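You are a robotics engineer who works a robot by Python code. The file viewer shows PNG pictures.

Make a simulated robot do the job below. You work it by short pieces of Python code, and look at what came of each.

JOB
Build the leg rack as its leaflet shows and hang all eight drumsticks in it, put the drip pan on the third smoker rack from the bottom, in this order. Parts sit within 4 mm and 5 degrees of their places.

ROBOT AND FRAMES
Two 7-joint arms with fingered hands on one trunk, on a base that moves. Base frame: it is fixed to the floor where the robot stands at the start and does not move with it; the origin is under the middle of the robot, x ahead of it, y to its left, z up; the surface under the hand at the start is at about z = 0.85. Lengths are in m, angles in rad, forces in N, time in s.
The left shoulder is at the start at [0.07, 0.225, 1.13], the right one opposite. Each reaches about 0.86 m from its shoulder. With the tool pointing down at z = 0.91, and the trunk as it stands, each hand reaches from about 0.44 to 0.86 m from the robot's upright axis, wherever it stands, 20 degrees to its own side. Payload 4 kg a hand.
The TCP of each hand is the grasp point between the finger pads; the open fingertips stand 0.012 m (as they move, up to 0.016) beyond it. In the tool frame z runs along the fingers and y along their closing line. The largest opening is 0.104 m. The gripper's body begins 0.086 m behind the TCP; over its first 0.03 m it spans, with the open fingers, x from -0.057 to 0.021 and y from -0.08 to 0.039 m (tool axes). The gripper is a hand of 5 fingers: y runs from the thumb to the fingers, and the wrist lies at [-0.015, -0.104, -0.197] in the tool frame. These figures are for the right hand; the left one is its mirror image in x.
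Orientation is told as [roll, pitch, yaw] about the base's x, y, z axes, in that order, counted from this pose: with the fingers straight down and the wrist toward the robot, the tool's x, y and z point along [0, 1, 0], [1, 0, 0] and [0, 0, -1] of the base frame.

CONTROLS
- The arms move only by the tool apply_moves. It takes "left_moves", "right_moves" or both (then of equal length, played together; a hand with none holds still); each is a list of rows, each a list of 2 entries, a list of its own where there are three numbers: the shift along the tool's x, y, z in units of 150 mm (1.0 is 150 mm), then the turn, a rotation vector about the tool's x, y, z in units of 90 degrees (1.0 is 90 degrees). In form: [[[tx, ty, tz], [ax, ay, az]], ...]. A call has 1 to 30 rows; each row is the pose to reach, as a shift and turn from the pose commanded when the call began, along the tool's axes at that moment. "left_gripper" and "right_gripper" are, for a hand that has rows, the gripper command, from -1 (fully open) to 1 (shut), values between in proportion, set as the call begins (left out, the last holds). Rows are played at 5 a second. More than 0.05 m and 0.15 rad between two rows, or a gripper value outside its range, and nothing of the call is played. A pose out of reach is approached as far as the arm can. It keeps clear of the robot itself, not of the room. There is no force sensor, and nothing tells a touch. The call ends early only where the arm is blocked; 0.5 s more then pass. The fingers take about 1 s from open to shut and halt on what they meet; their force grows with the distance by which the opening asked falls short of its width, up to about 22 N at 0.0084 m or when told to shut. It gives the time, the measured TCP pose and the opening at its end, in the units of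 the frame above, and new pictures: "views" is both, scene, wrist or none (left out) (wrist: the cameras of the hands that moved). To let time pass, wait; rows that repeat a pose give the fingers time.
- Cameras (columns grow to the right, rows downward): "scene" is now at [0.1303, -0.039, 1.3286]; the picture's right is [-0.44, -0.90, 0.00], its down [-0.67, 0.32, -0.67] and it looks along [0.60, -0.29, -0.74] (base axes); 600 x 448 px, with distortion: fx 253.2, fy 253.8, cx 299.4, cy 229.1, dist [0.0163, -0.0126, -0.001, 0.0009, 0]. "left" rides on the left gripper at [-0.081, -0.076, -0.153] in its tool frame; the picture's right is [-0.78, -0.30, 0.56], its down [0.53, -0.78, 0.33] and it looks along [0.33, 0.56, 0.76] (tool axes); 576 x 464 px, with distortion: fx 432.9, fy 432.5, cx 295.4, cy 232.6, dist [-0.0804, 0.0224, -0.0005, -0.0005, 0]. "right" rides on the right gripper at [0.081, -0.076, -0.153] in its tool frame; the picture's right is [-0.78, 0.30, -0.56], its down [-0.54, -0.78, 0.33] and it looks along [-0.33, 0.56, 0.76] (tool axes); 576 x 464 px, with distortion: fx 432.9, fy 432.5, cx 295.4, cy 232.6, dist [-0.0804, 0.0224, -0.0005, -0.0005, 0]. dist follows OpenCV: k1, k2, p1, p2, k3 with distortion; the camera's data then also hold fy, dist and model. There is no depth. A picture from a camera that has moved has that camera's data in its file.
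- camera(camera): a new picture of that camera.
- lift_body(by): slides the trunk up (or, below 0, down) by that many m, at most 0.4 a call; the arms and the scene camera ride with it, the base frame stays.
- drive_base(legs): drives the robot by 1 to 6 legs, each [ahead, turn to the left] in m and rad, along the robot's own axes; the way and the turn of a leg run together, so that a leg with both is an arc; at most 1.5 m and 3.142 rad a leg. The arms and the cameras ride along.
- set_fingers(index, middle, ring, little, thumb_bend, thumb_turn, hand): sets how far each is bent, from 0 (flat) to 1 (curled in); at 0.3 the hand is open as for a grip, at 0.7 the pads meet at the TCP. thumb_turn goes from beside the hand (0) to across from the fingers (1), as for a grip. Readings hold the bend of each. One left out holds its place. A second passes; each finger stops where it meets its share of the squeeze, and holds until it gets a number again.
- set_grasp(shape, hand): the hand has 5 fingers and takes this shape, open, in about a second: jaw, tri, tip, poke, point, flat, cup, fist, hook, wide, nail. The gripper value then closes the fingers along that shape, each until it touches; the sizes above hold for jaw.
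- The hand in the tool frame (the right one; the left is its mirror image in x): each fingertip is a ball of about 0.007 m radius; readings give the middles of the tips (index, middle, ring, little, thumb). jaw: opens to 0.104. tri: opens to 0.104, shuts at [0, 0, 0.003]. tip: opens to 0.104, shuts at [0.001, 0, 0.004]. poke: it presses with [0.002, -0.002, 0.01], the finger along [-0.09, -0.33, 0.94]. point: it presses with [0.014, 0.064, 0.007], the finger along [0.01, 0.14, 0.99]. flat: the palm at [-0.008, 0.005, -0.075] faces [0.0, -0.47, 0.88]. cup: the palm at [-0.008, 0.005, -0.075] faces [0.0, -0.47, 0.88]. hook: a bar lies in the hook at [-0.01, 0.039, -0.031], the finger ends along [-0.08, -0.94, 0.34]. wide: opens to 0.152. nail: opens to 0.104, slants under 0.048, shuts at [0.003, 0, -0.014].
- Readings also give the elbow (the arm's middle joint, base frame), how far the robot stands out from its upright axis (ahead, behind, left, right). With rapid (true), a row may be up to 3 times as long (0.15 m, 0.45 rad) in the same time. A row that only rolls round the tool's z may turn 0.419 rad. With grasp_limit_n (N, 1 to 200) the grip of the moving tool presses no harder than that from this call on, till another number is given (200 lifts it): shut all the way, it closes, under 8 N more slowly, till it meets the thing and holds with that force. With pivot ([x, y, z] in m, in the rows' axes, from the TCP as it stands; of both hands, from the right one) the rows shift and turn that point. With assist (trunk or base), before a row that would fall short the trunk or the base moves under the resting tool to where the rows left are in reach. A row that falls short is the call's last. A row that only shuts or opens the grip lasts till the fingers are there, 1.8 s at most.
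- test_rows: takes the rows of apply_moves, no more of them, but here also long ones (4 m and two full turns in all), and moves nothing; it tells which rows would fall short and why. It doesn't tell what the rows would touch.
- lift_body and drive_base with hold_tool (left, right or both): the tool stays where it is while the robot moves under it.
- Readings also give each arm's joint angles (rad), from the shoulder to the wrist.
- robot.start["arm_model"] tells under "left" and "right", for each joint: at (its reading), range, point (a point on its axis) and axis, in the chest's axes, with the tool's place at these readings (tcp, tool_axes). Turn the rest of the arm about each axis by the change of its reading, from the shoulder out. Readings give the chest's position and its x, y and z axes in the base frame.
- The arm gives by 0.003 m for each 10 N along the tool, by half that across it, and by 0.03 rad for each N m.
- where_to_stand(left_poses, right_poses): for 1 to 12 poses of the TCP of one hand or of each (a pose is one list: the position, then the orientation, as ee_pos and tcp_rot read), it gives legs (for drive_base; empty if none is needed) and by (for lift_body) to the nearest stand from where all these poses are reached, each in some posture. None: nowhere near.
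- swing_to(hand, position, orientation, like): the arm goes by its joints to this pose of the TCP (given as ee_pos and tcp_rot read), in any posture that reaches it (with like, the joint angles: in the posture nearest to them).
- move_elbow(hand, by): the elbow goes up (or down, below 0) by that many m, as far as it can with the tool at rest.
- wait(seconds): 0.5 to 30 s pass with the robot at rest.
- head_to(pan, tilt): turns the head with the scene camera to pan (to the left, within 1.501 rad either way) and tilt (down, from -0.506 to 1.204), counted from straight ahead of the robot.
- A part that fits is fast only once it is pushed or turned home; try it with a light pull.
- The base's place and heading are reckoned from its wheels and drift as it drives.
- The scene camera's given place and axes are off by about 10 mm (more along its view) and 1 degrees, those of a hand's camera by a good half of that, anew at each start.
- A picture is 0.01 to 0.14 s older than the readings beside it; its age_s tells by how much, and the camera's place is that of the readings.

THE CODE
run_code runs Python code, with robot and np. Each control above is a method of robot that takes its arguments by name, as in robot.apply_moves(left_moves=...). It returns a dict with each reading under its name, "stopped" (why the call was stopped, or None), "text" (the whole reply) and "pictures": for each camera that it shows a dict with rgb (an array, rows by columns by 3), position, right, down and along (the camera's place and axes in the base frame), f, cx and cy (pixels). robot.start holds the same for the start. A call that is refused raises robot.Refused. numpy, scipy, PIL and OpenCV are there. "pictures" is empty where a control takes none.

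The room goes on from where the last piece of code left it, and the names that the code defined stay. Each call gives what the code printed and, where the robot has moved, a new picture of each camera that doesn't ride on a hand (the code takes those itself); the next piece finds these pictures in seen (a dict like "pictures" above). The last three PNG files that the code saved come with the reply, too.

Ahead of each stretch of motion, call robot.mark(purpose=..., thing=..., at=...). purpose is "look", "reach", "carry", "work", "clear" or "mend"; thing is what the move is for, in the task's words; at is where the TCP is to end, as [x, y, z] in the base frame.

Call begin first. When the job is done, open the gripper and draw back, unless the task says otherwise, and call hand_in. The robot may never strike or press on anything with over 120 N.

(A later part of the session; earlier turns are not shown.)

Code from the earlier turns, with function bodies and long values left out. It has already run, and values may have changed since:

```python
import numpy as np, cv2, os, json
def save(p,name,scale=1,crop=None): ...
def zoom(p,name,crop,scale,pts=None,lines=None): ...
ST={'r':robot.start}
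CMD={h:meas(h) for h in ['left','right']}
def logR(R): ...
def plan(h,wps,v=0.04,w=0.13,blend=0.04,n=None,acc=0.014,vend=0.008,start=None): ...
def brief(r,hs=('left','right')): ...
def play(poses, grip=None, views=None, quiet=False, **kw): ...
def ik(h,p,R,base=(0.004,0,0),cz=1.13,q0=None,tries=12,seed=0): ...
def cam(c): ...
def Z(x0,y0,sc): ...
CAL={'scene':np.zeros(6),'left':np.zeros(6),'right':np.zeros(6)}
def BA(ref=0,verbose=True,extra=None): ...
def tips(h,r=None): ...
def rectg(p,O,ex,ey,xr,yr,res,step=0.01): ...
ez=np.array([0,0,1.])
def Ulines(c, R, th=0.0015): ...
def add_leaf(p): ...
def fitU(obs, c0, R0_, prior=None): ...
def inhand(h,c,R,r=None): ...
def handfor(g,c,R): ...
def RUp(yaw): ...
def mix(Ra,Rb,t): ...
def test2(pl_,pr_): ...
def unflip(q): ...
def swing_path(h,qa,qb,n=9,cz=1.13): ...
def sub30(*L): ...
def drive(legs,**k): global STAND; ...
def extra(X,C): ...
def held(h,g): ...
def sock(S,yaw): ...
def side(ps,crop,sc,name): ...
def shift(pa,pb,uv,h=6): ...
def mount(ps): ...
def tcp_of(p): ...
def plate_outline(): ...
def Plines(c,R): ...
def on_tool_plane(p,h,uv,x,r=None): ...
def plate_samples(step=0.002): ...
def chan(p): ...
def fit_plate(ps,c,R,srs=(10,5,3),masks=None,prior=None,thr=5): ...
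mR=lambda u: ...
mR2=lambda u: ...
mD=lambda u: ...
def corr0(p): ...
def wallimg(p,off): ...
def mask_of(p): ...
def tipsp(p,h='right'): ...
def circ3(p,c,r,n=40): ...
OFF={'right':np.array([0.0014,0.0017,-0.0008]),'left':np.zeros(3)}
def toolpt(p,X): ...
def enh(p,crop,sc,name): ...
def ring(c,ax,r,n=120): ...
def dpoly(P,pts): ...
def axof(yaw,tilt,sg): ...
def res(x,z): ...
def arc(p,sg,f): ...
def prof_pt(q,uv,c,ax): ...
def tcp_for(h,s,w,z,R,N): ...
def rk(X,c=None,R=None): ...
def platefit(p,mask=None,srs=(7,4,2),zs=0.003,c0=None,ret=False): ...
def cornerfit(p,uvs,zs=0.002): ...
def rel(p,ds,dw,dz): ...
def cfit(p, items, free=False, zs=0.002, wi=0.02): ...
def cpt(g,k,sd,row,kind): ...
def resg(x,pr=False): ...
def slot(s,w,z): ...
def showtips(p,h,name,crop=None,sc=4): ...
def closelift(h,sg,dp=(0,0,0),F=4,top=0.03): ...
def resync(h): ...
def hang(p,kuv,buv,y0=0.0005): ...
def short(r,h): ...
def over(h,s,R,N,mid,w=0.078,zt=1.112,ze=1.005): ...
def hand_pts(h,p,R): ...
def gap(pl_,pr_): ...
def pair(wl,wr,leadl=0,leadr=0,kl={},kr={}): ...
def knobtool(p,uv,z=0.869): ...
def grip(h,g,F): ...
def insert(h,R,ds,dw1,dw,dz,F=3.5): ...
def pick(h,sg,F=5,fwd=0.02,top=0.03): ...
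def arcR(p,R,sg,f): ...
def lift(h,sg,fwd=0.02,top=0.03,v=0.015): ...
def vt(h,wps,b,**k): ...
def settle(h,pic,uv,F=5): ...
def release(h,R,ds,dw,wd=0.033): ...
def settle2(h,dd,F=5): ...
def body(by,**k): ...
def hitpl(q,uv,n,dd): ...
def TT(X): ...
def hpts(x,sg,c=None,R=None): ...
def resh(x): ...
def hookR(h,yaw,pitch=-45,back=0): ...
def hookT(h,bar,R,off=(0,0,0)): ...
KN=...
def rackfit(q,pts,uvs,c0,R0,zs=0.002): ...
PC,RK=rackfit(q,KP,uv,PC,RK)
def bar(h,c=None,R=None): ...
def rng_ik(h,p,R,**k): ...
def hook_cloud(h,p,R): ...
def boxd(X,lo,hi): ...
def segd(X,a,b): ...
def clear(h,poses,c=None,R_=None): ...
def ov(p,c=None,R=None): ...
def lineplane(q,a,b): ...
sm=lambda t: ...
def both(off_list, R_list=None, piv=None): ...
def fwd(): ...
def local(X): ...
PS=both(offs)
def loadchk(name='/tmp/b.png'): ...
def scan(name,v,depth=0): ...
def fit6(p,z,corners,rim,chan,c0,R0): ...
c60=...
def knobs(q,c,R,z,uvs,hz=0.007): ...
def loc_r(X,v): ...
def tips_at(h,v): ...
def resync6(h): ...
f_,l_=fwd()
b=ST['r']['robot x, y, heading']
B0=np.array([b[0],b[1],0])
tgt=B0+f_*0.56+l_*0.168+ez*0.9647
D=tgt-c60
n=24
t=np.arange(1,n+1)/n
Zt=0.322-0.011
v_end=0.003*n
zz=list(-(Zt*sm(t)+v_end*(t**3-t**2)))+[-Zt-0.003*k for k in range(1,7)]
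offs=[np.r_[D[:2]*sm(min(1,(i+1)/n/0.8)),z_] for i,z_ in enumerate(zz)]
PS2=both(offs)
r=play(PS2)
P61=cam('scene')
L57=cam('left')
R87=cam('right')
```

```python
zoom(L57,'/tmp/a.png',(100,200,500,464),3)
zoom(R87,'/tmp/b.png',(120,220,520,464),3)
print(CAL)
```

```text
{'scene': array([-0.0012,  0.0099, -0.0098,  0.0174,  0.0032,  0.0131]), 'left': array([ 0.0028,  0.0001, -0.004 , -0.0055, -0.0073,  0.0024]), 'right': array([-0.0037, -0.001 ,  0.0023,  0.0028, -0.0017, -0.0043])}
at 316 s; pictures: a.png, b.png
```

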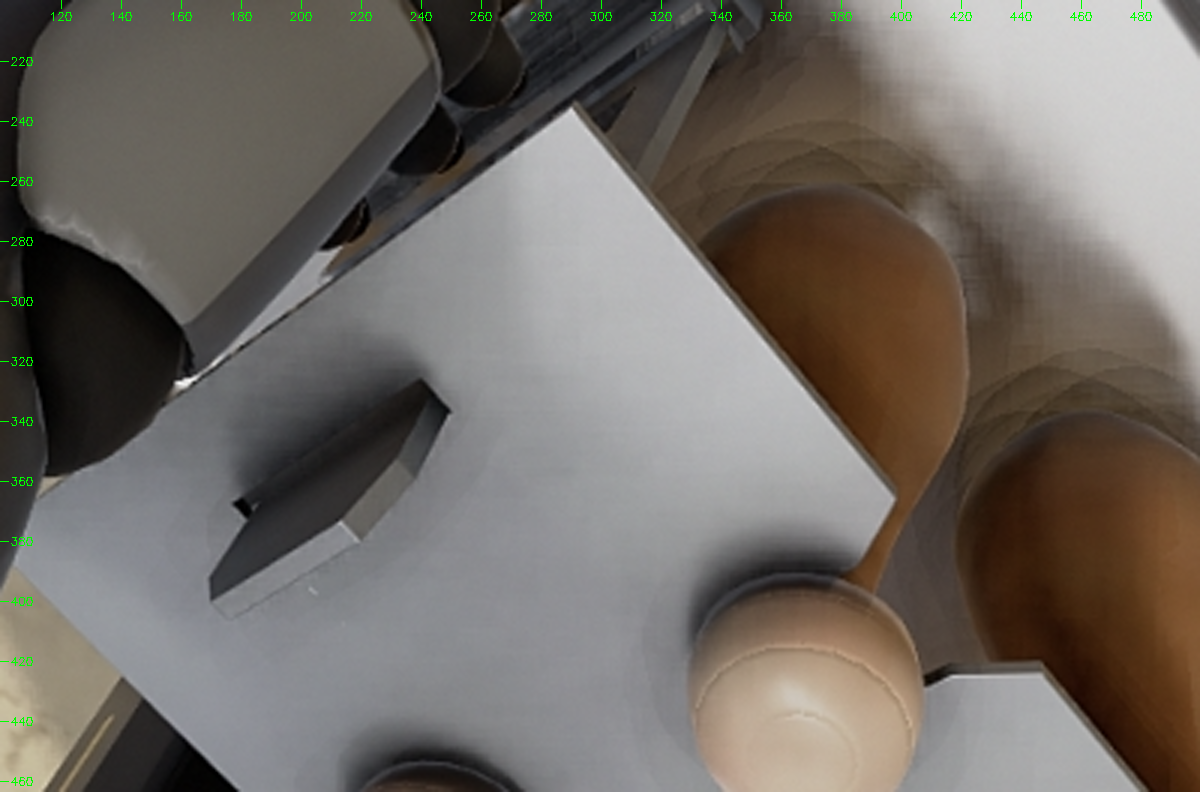

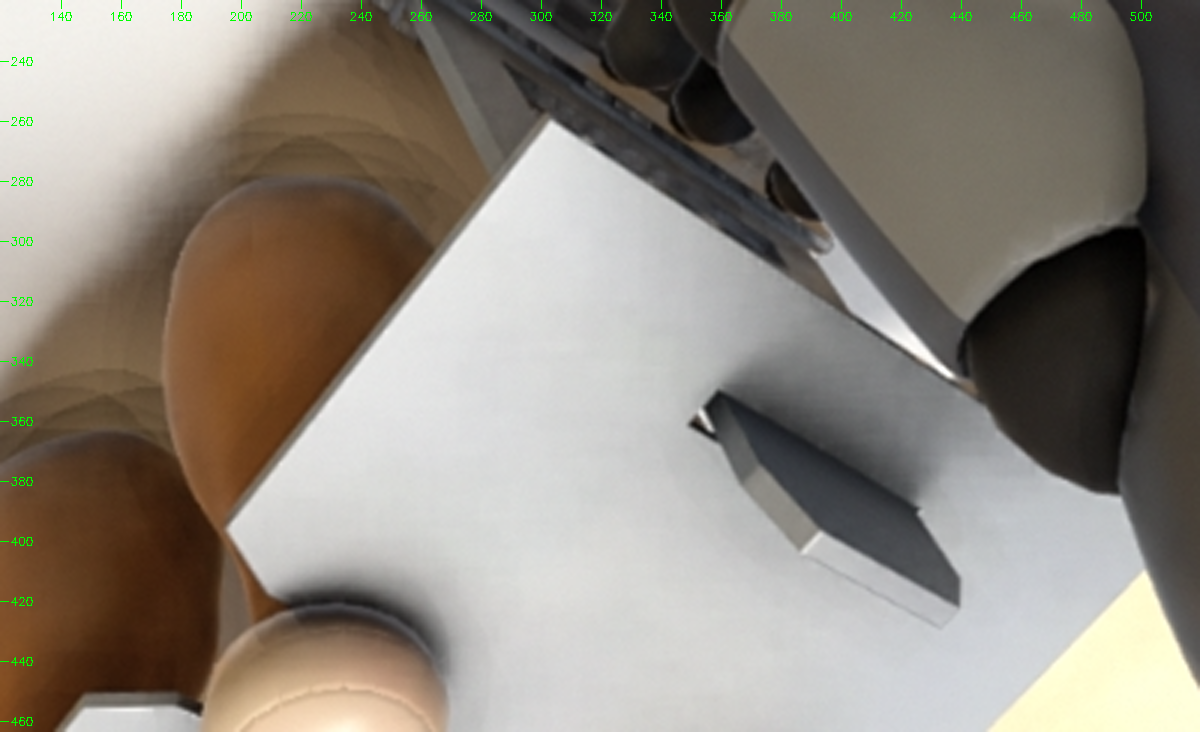

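```python
zl=Z(100,200,3); zr=Z(120,220,3)
ptsL=np.array([[-0.165,0.05,0],[-0.11,0.05,0],[-0.082,0.05,0],[-0.1502,0.016,0],[-0.1458,0.016,0],[-0.1502,-0.016,0]])
uvL=[zl(*u) for u in ((571,108),(893,499),(1040,674),(421,378),(451,411),(232,503))]
ptsR=np.array([[0.165,0.05,0],[0.11,0.05,0],[0.082,0.05,0],[0.1502,0.016,0],[0.1458,0.016,0],[0.1502,-0.016,0]])
uvR=[zr(*u) for u in ((551,121),(228,526),(85,707),(719,390),(688,425),(920,509))]
cL,RL_=rackfit(corr0(L57),ptsL,uvL,tgt,RK,zs=0.01); cR,RR_=rackfit(corr0(R87),ptsR,uvR,tgt,RK,zs=0.01)
eL=cL-RL_[:,0]*0.14; eR=cR+RR_[:,0]*0.14
print(eL,eR,np.linalg.norm(eL-eR))
PC0,RK0=PC.copy(),RK.copy()
PC=(eL+eR)/2; ux=eR-eL; ux[2]=0; ux/=np.linalg.norm(ux); RK=np.array([ux,np.cross(ez,ux),ez]).T; eS=RK[:,1]; nS=-RK[:,0]; YAW=np.degrees(np.arctan2(eS[1],eS[0])); print(PC,YAW,local(PC))
for h,p in (('left',L57),('right',R87)):
    print(h,[rk(t) for t in tipsp(p,h)],rk(tcp_of(p)[0]),rk(CMD[h][0]))
zoom(corr0(P61),'/tmp/a.png',(160,315,330,425),7,lines=Plines(PC,RK),pts=np.vstack([tipsp(L57,'left'),tipsp(R87,'right')]))
LT=np.array(ST['r']['left_fingertips'][3])
for back in (0,15,25):
  for cz in (1.436,1.306):
    R=hookR('left',YAW,-45,back); p=PC+RK@np.array([-0.033,0.075,0.008])-R@LT
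    print(back,cz,rk(p)); ss=ik('left',p,R,base=ST['r']['robot x, y, heading'],cz=cz,q0=ST['r']['left_joint angles'],tries=1); print([np.round(s[0],2) for s in ss])
```

```text
shift [-3.1 -0.5 -1.3] yaw 0.8 rms 0.51
shift [-3.  -2.3 -2.4] yaw 1.05 rms 0.67
[0.5712 0.3969 0.9634] [0.5514 0.1159 0.9623] 0.28178592448596085
[0.5613 0.2564 0.9628] -4.02959831719909 [0.557 0.166 0.963]
left [array([-168.2,   18.2,  -60.8]), array([-165.6,   -0.8,  -65.8]), array([-166.7,  -18.2,  -58.7]), array([-199.4,  -39.9,  -75.9]), array([-195.3,   60.6,  -52.2])] [-132.6    9.5  -46.3] [-128.3   10.8  -47.8]
right [array([169.4,  21. , -61.7]), array([168.4,   2.1, -66.8]), array([168. , -15.1, -60.3]), array([199.3, -38.8, -78.9]), array([197.6,  62.8, -55.3])] [134.4  13.2 -48.4] [138.   14.8 -46.8]
0 1.436 [ 33.  126.1  36.3]
[array([ 1.15,  0.1 , -1.11,  0.31,  1.2 , -1.26,  1.74])]
0 1.306 [ 33.  126.1  36.3]
[array([ 1.25,  0.31, -1.11,  0.8 ,  1.23, -1.54,  2.01])]
15 1.436 [ 33.  117.   48.5]
[array([ 0.99,  0.41, -1.16,  1.01,  1.02, -1.12,  2.12])]
15 1.306 [ 33.  117.   48.5]
[array([ 1.13,  0.5 , -1.09,  1.25,  1.08, -1.39,  2.21])]
25 1.436 [ 33.  109.4  55.2]
[array([ 0.91,  0.51, -1.16,  1.24,  0.83, -1.  ,  2.28])]
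25 1.306 [ 33.  109.4  55.2]
[array([ 1.07,  0.59, -1.09,  1.46,  0.94, -1.28,  2.33])]
at 316 s; pictures: a.png
```

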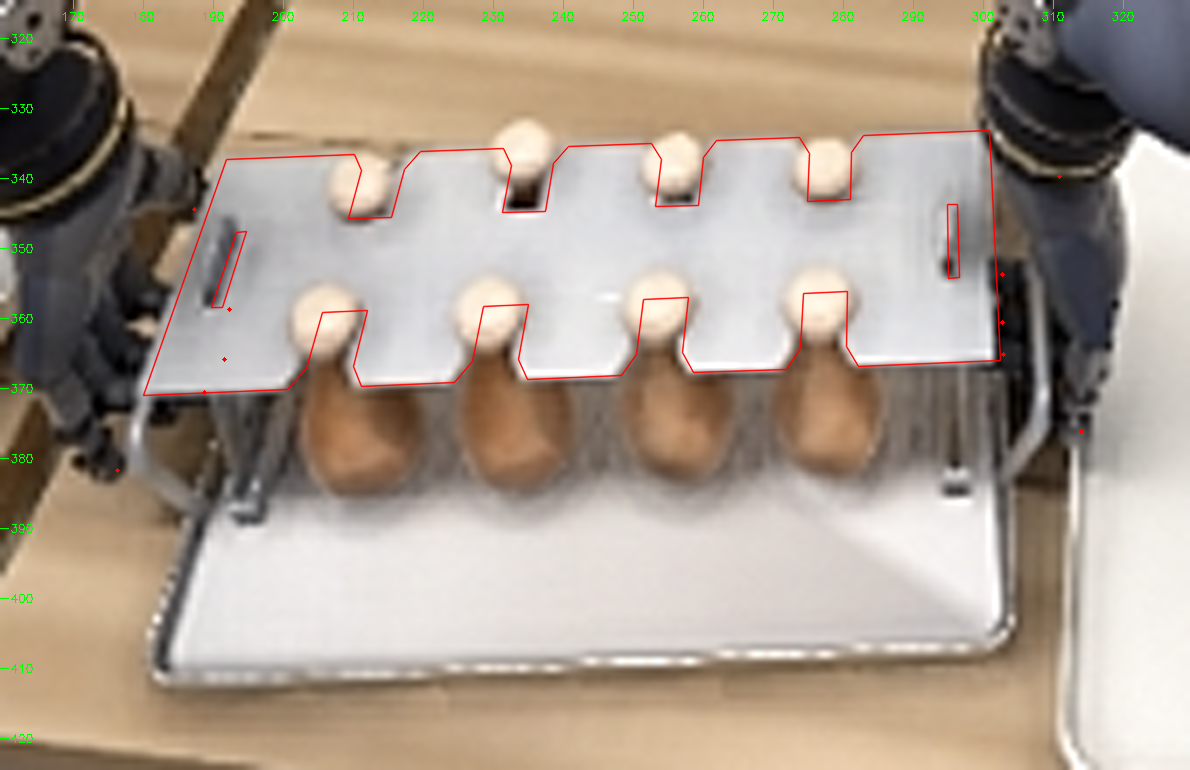

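```python
def hook_cloud(h,p,R):
    sg=1 if h=='right' else -1
    S=[]
    for x,dz in ((0.008,-0.002),(-0.011,0.004),(-0.029,0)):
        S+=[(x,0.033,-0.015+dz,0.0075),(x,0.05,-0.022+dz,0.009),(x,0.062,-0.040+dz,0.01),(x,0.035,-0.065,0.013)]
    S+=[(-0.051,0.067,-0.0265,0.007),(-0.049,0.055,-0.04,0.009),(-0.047,0.04,-0.055,0.009),(-0.044,0.02,-0.07,0.013)]
    S+=[(0.05,0.049,-0.041,0.008),(0.045,0.02,-0.06,0.011),(0.03,-0.02,-0.085,0.018),(-0.01,0.0,-0.09,0.02),(-0.035,-0.01,-0.095,0.02),(-0.015,-0.04,-0.115,0.025),(0.081,-0.076,-0.153,0.035),(-0.015,-0.104,-0.197,0.052)]
    S=np.array(S); S[:,0]*=sg
    return p+S[:,:3]@R.T,S[:,3]
def clear2(h,poses,kn,zt=0.851):
    out=[]
    for p,R in poses:
        X,rad=hook_cloud(h,p,R); Y=(X-PC)@RK
        pl=np.minimum.reduce([boxd(Y,(-0.165,-0.05,-0.003),(0.165,0.05,0.0)),boxd(Y,(-0.15,-0.045,-0.11),(0.15,0.045,-0.003)),boxd(Y,(-0.15,-0.016,0),(-0.146,0.016,0.02)),boxd(Y,(0.146,-0.016,0),(0.15,0.016,0.02)),boxd(Y,(-0.169,-0.111,-0.112),(0.169,0.111,-0.0965))])-rad
        hd=np.minimum.reduce([segd(X,a,b) for sg in (1,-1) for H in [hpts([0.168,0.044,-0.097,0.183,0.044,-0.055,0],sg,PC,RK)] for a,b in zip(H[:-1],H[1:])])-rad-0.0035
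        kb=np.minimum.reduce([np.linalg.norm(Y-[s,w,0.006],axis=1)-0.0145 for s,w in kn]+[np.linalg.norm(Y-[s,w,-0.07],axis=1)-0.025 for s,w in kn])-rad
        out.append([pl.min(),hd.min(),kb.min(),(X[:,2]-rad).min()-zt])
    return np.round(np.array(out)*1000).astype(int)
KN2=[(-0.0975,0.029),(-0.0335,0.042),(0.033,0.033),(0.0973,0.029)]+KN[4:]
pL0,RL0=CMD['left']; EL=tcp_of(L57)[0]-pL0; print(EL)
RN=hookR('left',YAW,-45,10)
def ltip(s,w,z,R): return (PC+RK@np.array([s,w,z])-R@LT-EL,R)
wl=[(rel(pL0,0,0,-0.012),RL0),(rel(pL0,-0.042,0,-0.012),RL0),ltip(-0.232,0.06,0.0,mix(RL0,RN,0.7)),ltip(-0.14,0.088,0.012,RN),ltip(-0.033,0.079,0.009,RN)]
a=[(rel(pL0,0,0,-0.006),RL0),(rel(pL0,-0.003,0,-0.0115),RL0),(rel(pL0,-0.015,0,-0.012),RL0),(rel(pL0,-0.031,0,-0.011),RL0)]
pl_=a+plan('left',[(rel(pL0,-0.044,0.004,-0.006),RL0)]+wl[2:],start=a[-1],v=0.036,blend=0.02)
pR0,RR0=CMD['right']
pr_=[(rel(pR0,0,0,-0.0025),RR0)]+[(rel(pR0,0,0,-0.005),RR0)]*(len(pl_)-1)
C=clear2('left',[(p+EL,R) for p,R in pl_],KN2)
for (p,R),c in zip(pl_,C): print(rk(p+EL+R@LT),c)
test2(pl_,pr_); print(gap(pl_,pr_)[-3:])
```

```text
[-0.001   0.0044  0.0015]
[-199.4  -40.1  -81.4] [ 6  4 38 23]
[-202.4  -40.1  -86.9] [ 5  8 40 18]
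[-214.4  -40.1  -87.4] [15  4 52 17]
[-230.4  -40.1  -86.4] [27 10 68 18]
[-242.3  -31.6  -77.6] [42 14 79 27]
[-240.1   -8.4  -57.9] [47 13 78 47]
[-237.    17.7  -35.8] [33 30 86 69]
[-233.9   43.9  -13.6] [32 54 88 91]
[-216.9   64.6    2. ] [ 37  59  82 106]
[-183.7   74.7    6.3] [ 25  58  65 111]
[-150.5   84.8   10.6] [ 29  73  56 115]
[-116.1   86.    11.3] [ 31  92  39 116]
[-85.5  83.4  10.5] [ 28 113  35 115]
[-61.5  81.4   9.8] [ 26 132  27 114]
[-44.   79.9   9.3] [ 24 147  18 114]
[-33.  79.   9.] [ 23 156  16 114]
16 ['every row is in reach']
[0.197, 0.184, 0.174]
at 316 s; pictures: scene
```

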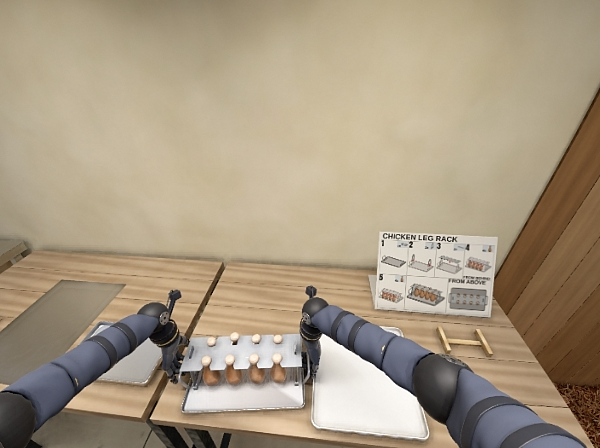

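```python
pl_[1]=(rel(pL0,-0.002,0,-0.0125),RL0); pl_[2]=(rel(pL0,-0.014,0,-0.0135),RL0); pl_[3]=(rel(pL0,-0.031,0,-0.013),RL0)
robot.mark(purpose='mend',thing='drumstick that walked in its notch',at=[float(x) for x in pl_[-1][0]])
r=play({'left':pl_,'right':pr_})
P62=cam('scene'); L58=cam('left'); R88=cam('right')
print([rk(t) for t in tipsp(L58,'left')]); print([rk(t) for t in tipsp(R88,'right')])
zoom(corr0(P62),'/tmp/a.png',(160,285,330,425),7,lines=Plines(PC,RK),pts=np.vstack([tipsp(L58,'left'),tipsp(R88,'right')]))
zoom(corr0(L58),'/tmp/b.png',(0,0,576,464),2,lines=Plines(PC,RK),pts=tipsp(L58,'left'))
```

```text
t 320.2 stopped None chest [-0.0066, 0.1485, 1.4357] base [-0.0096, 0.1448, -0.097]
  left [0.6852 0.2138 1.0083] err mm [1.1 3.5 1.2] deg [ 0.1  0.3 -0.1] w 0.0358 q [1.045, 0.319, -1.168, 0.827, 1.107, -1.178, 2.019] elbow [0.3719, 0.4224, 1.2809]
  right [0.5672 0.12   0.909 ] err mm [ 0.8  2.3 -2. ] deg [0.1 0.1 0.2] w 0.0358 q [0.887, 0.044, -1.264, 0.754, 1.037, -1.152, 2.222] elbow [0.3011, -0.1013, 1.2292]
[array([ -3.1, 133.8,  34. ]), array([ -0.9, 116. ,  24.5]), array([-0.4, 98. , 30.2]), array([-33.9,  78.2,   8.5]), array([-31.7, 173.4,  48.7])]
[array([168.1,  22.2, -68.4]), array([167.7,   3.4, -74.1]), array([166. , -14. , -67.2]), array([198.5, -37.6, -86. ]), array([197. ,  64. , -62.6])]
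at 320 s; pictures: scene, a.png, b.png
```

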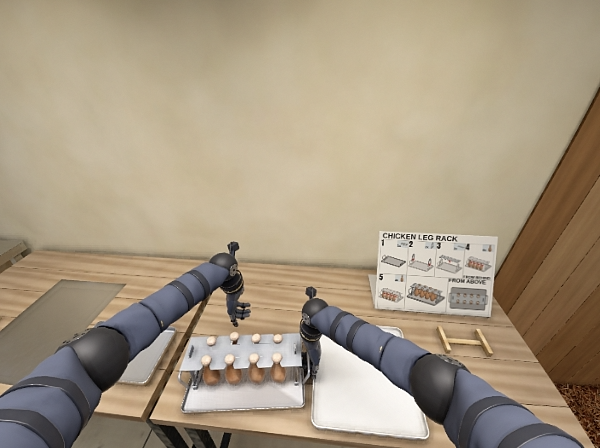

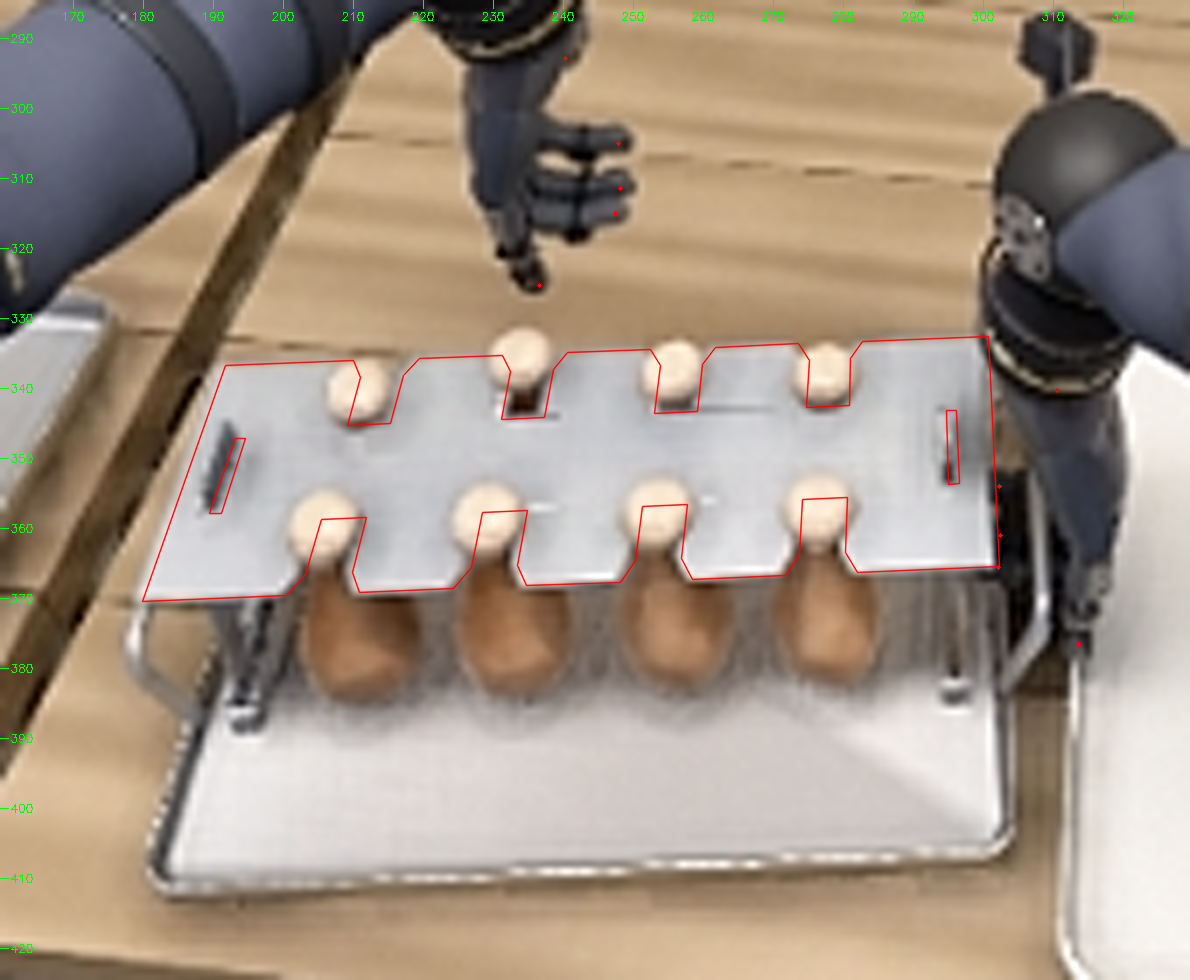

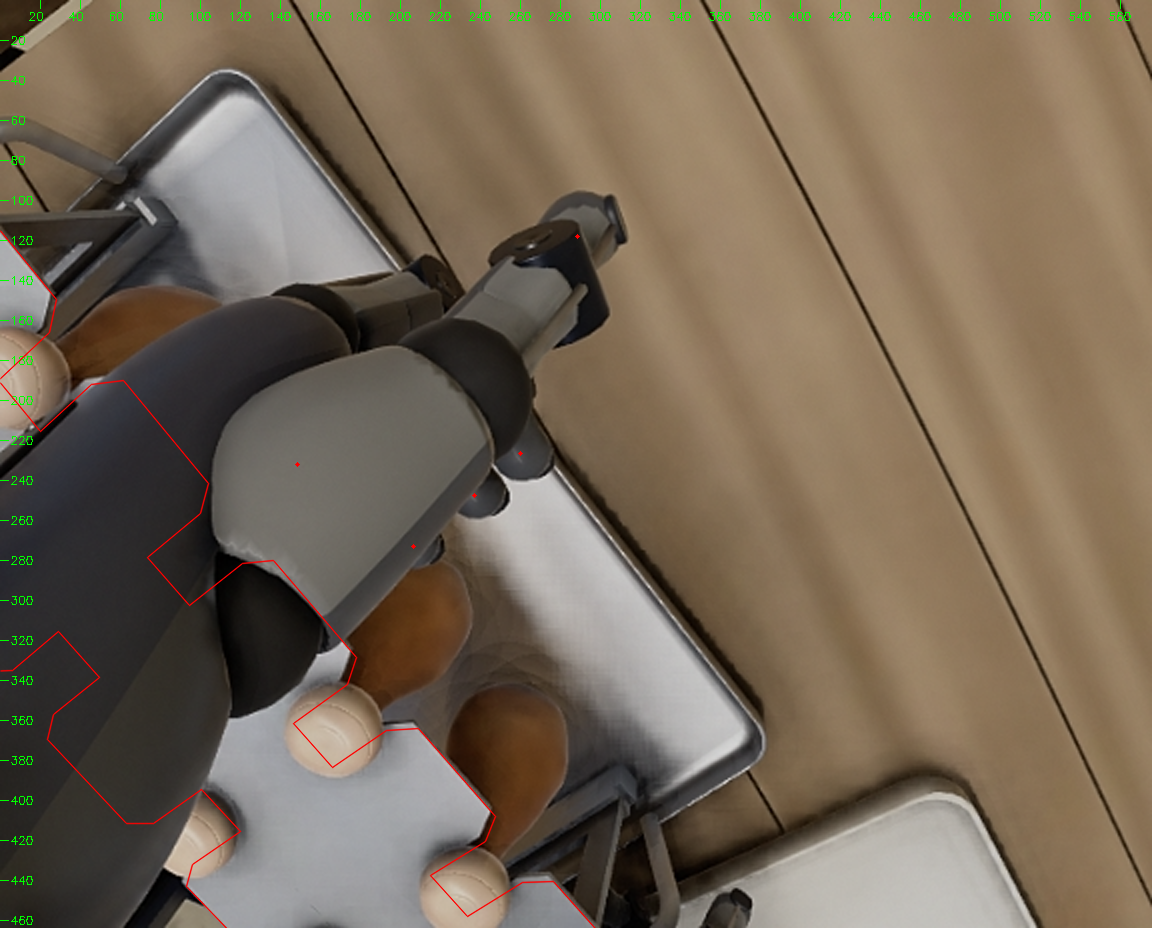

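```python
pl_=[ltip(-0.031,w,0.0085,RN) for w in (0.071,0.0645,0.059,0.0545,0.0505,0.0475)]
robot.mark(purpose='mend',thing='drumstick that walked in its notch',at=[float(x) for x in pl_[-1][0]])
r=play({'left':pl_})
P63=cam('scene'); L59=cam('left')
print([rk(t) for t in tipsp(L59,'left')])
zoom(corr0(P63),'/tmp/a.png',(175,305,310,390),9,lines=Plines(PC,RK))
zoom(corr0(P63),'/tmp/c.png',(175,305,310,390),9)
zoom(corr0(L59),'/tmp/b.png',(0,0,576,464),2,lines=Plines(PC,RK),pts=tipsp(L59,'left'))
```

```text
t 321.9 stopped None chest [-0.0066, 0.1483, 1.4359] base [-0.0095, 0.1448, -0.097]
  left [0.6524 0.2142 1.0086] err mm [-0.1  3.6  2. ] deg [ 0.1  0.3 -0.1] w 0.0358 q [0.997, 0.424, -1.197, 1.061, 1.082, -1.199, 2.154] elbow [0.3562, 0.4574, 1.2722]
[array([  1. , 102.7,  34.6]), array([ 3.1, 85. , 25.1]), array([ 3.6, 66.9, 30.8]), array([-28.8,  47.3,   9. ]), array([-27.6, 142.4,  49.4])]
at 322 s; pictures: scene, a.png, c.png, b.png
```

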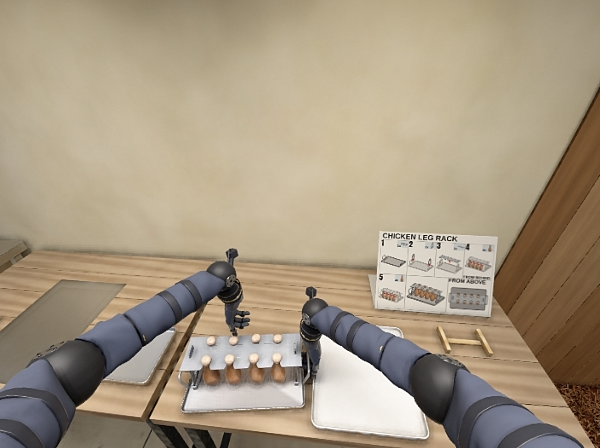

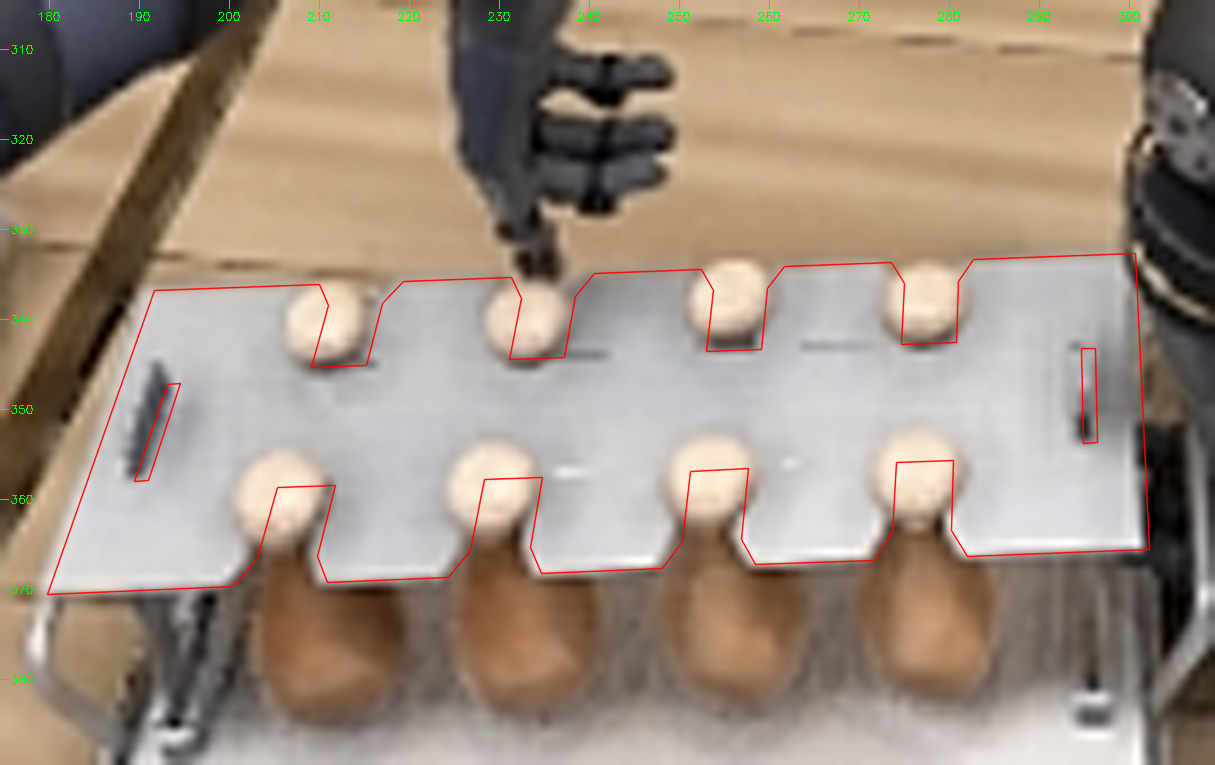

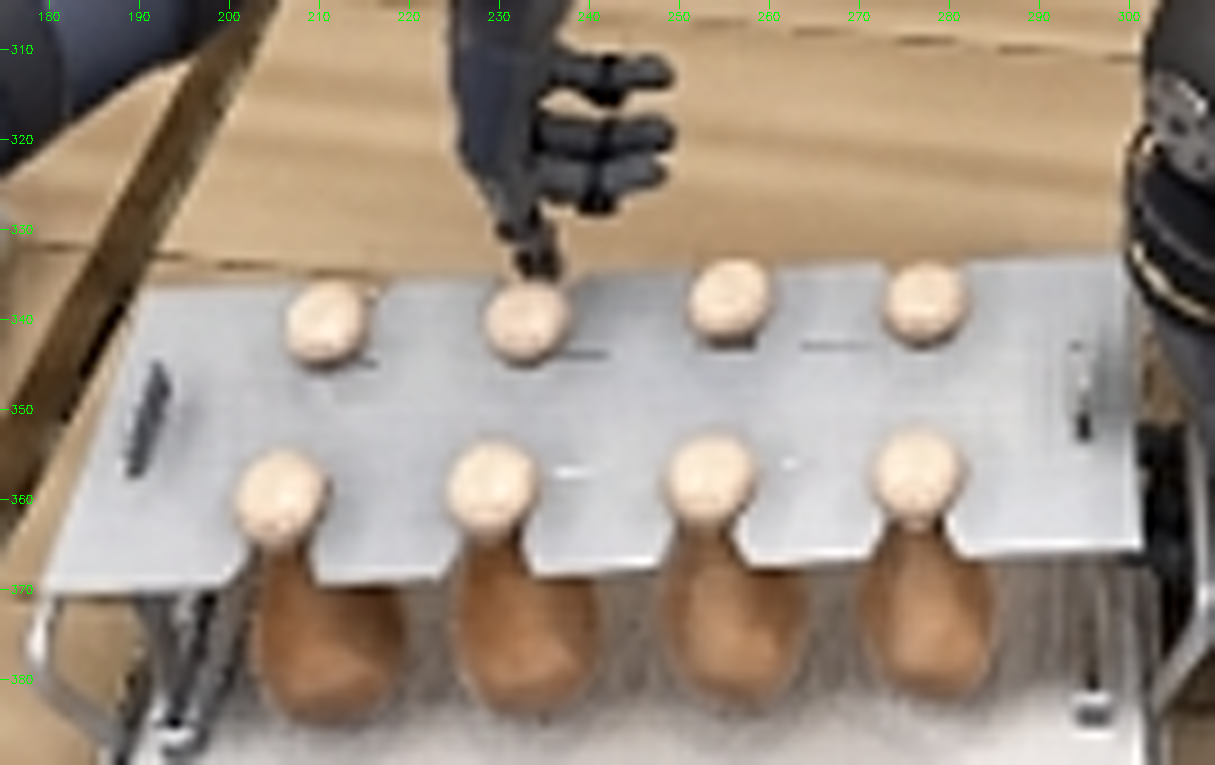

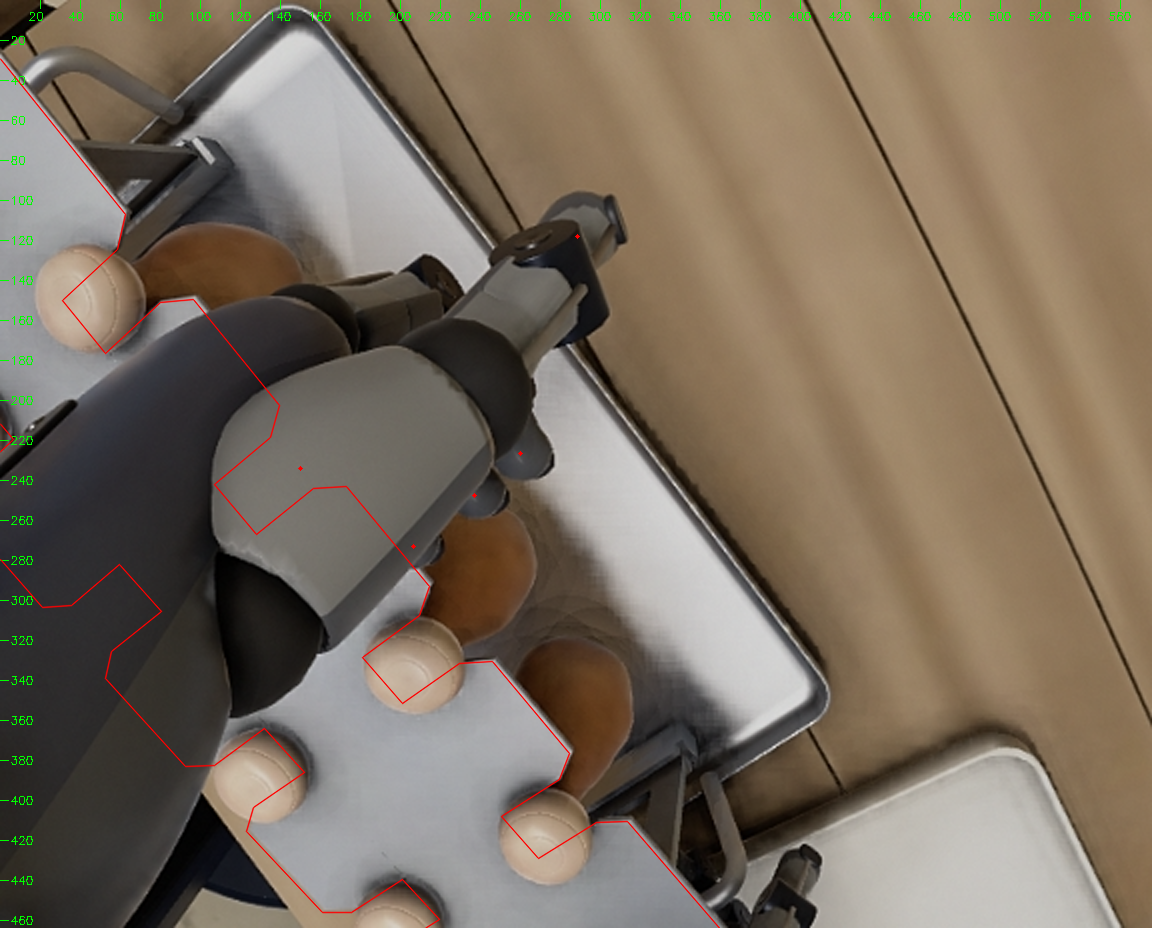

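```python
a=[ltip(s,w,0.0085,RN) for s,w in ((-0.030,0.056),(-0.020,0.066),(0.002,0.070),(0.024,0.068),(0.033,0.061),(0.034,0.0545),(0.034,0.0505),(0.034,0.0480),(0.034,0.0470))]
print(clear2('left',[(p+EL,R) for p,R in a],[KN2[0],(-0.0335,0.028)]+KN2[2:]).T)
robot.mark(purpose='mend',thing='drumstick that walked in its notch',at=[float(x) for x in a[-1][0]])
r=play({'left':a})
P64=cam('scene')
zoom(corr0(P64),'/tmp/c.png',(175,305,310,390),9)
RL=hookR('left',YAW,-45,0); RRt=hookR('right',YAW,-45,0)
IT=np.array([-0.0084,0.0328,-0.0176])
preL=PC+RK@np.array([-0.204,0.0185,-0.0715])-RL@IT-EL
wl=[ltip(0.03,0.08,0.011,RN),ltip(-0.14,0.088,0.012,RN),ltip(-0.237,0.06,0.0,mix(RL,RN,0.7)),(rel(preL,-0.004,0.012,0.012),RL),(preL,RL)]
pl_=plan('left',wl,v=0.04,blend=0.025)
C=clear2('left',[(p+EL,R) for p,R in pl_],KN)
for (p,R),c in zip(pl_,C): print(rk(p+EL+R@LT),c)
```

```text
[[  3  11  15  13   7   2   1   1   1]
 [155 166 165 146 137 135 134 134 134]
 [  7  19  27  15   7   0  -4  -6  -7]
 [113 113 113 113 113 113 113 113 113]]
t 324.2 stopped None chest [-0.0066, 0.1483, 1.4362] base [-0.0095, 0.1448, -0.097]
  left [0.6478 0.1494 1.0091] err mm [0.3 3.6 2.5] deg [ 0.3  0.1 -0.1] w 0.0358 q [1.019, 0.286, -1.227, 0.997, 1.037, -1.203, 2.239] elbow [0.3701, 0.4135, 1.2722]
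[31.9 64.7  9.8] [ 11 140  16 114]
[11.  80.9 11.1] [ 26 162  36 116]
[-27.1  82.7  11.3] [ 28 163  33 116]
[-65.3  84.5  11.6] [ 29 130  43 116]
[-103.5   86.3   11.8] [ 31 101  37 116]
[-141.6   86.8   11.5] [ 32  79  52 116]
[-178.4   76.9    7.2] [ 24  60  64 112]
[-214.9   66.4    2.7] [ 38  59  82 107]
[-237.2   46.3  -11.9] [36 58 92 93]
[-237.6   19.1  -35.4] [35 32 88 69]
[-238.    -3.3  -54.8] [46 14 77 50]
[-238.3  -21.   -70.1] [45  9 74 34]
[-236.8  -33.5  -81.6] [35 12 74 23]
[-234.4  -41.   -89. ] [29 16 73 15]
at 324 s; pictures: scene, c.png
```

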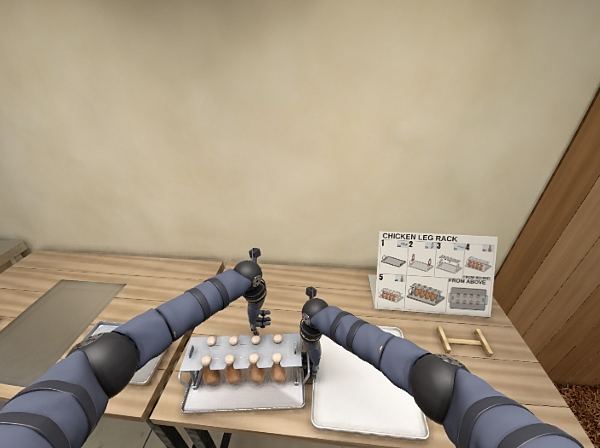

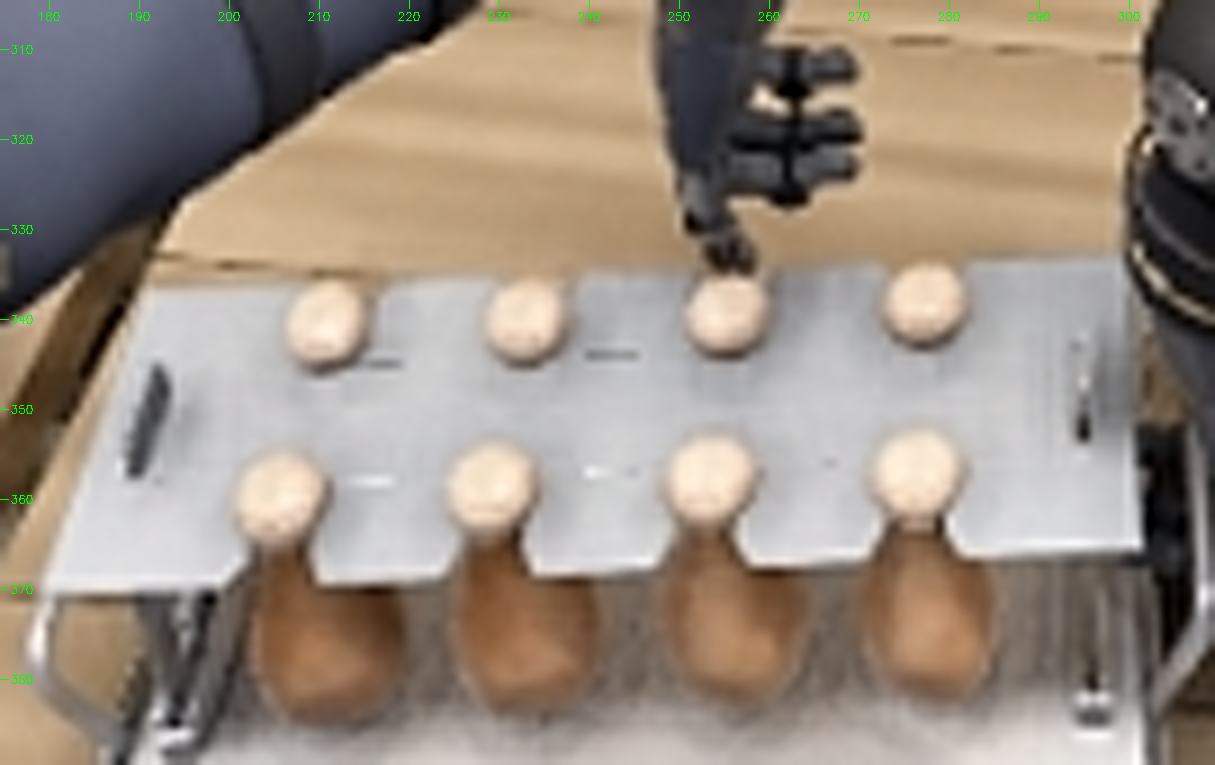

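```python
wl=[ltip(0.03,0.08,0.011,RN),ltip(-0.14,0.088,0.012,RN),ltip(-0.242,0.06,0.0,mix(RL,RN,0.7)),(rel(preL,-0.010,0.012,0.012),RL),(preL,RL)]
pl_=plan('left',wl,v=0.04,blend=0.025)
print(clear2('left',[(p+EL,R) for p,R in pl_],KN).T)
robot.mark(purpose='reach',thing='drip pan (left handle)',at=[float(x) for x in preL])
r=play({'left':pl_})
t0=r['time_s']
r=body(-0.125,hold_tool='both'); print(r['time_s']-t0)
for h in ('left','right'): resync6(h)
P65=cam('scene'); L60=cam('left'); R89=cam('right')
print([rk(t) for t in tipsp(L60,'left')]); print([rk(t) for t in tipsp(R89,'right')])
zoom(corr0(L60),'/tmp/a.png',(0,0,576,464),2,lines=Plines(PC,RK)+[hpts([0.168,0.044,-0.097,0.183,0.044,-0.055,0],-1,PC,RK)],pts=tipsp(L60,'left'))
zoom(corr0(R89),'/tmp/b.png',(0,0,576,464),2,lines=Plines(PC,RK)+[hpts([0.168,0.044,-0.097,0.183,0.044,-0.055,0],1,PC,RK)],pts=tipsp(R89,'right'))
zoom(corr0(P65),'/tmp/c.png',(130,270,340,400),6,lines=Plines(PC,RK))
```

```text
[[ 11  26  28  30  31  31  25  40  41  40  51  48  37  29]
 [140 163 162 129 100  77  59  61  60  34  18  15  15  16]
 [ 16  37  33  43  38  54  66  85  97  93  83  80  77  73]
 [114 116 116 116 116 116 112 107  93  69  49  34  22  15]]
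t 327.5 stopped None chest [-0.0072, 0.1466, 1.4368] base [-0.0096, 0.1448, -0.097]
  left [0.5831 0.4228 0.9015] err mm [-1.1  3.5  0.9] deg [0.2 0.1 0. ] w 0.0358 q [0.775, 0.667, -1.079, 0.866, 1.279, -1.133, 1.674] elbow [0.2961, 0.5362, 1.2494]
t 330.1 stopped None chest [-0.0067, 0.148, 1.311] base [-0.0096, 0.1448, -0.097]
  left [0.5834 0.423  0.9032] err mm [-0.8  3.7  2.6] deg [0.2 0.1 0. ] w 0.0358 q [0.892, 0.88, -1.075, 1.258, 1.326, -1.353, 1.876] elbow [0.286, 0.5869, 1.1779]
  right [0.5661 0.1206 0.9085] err mm [-0.3  2.9 -2.5] deg [0.1 0.  0.1] w 0.0358 q [1.019, 0.199, -1.243, 1.164, 1.098, -1.412, 2.435] elbow [0.3177, -0.1559, 1.1468]
2.6000000000000227
left resync dp [-1.1  0.5 -0.1] dR [-0.   -0.01  0.  ]
right resync dp [-0.2 -0.4  0. ] dR [-0.01 -0.    0.  ]
[array([-203.5,   16.2,  -73.2]), array([-201.2,   -2.9,  -79.6]), array([-200.7,  -19.7,  -70.9]), array([-234.5,  -42.7,  -90.2]), array([-232.3,   57.7,  -65.5])]
[array([170.5,  22.6, -66.5]), array([170. ,   3.7, -72.3]), array([168.3, -13.6, -65.4]), array([200.8, -37.3, -84.1]), array([199.4,  64.3, -60.8])]
at 330 s; pictures: scene, a.png, b.png, c.png
```

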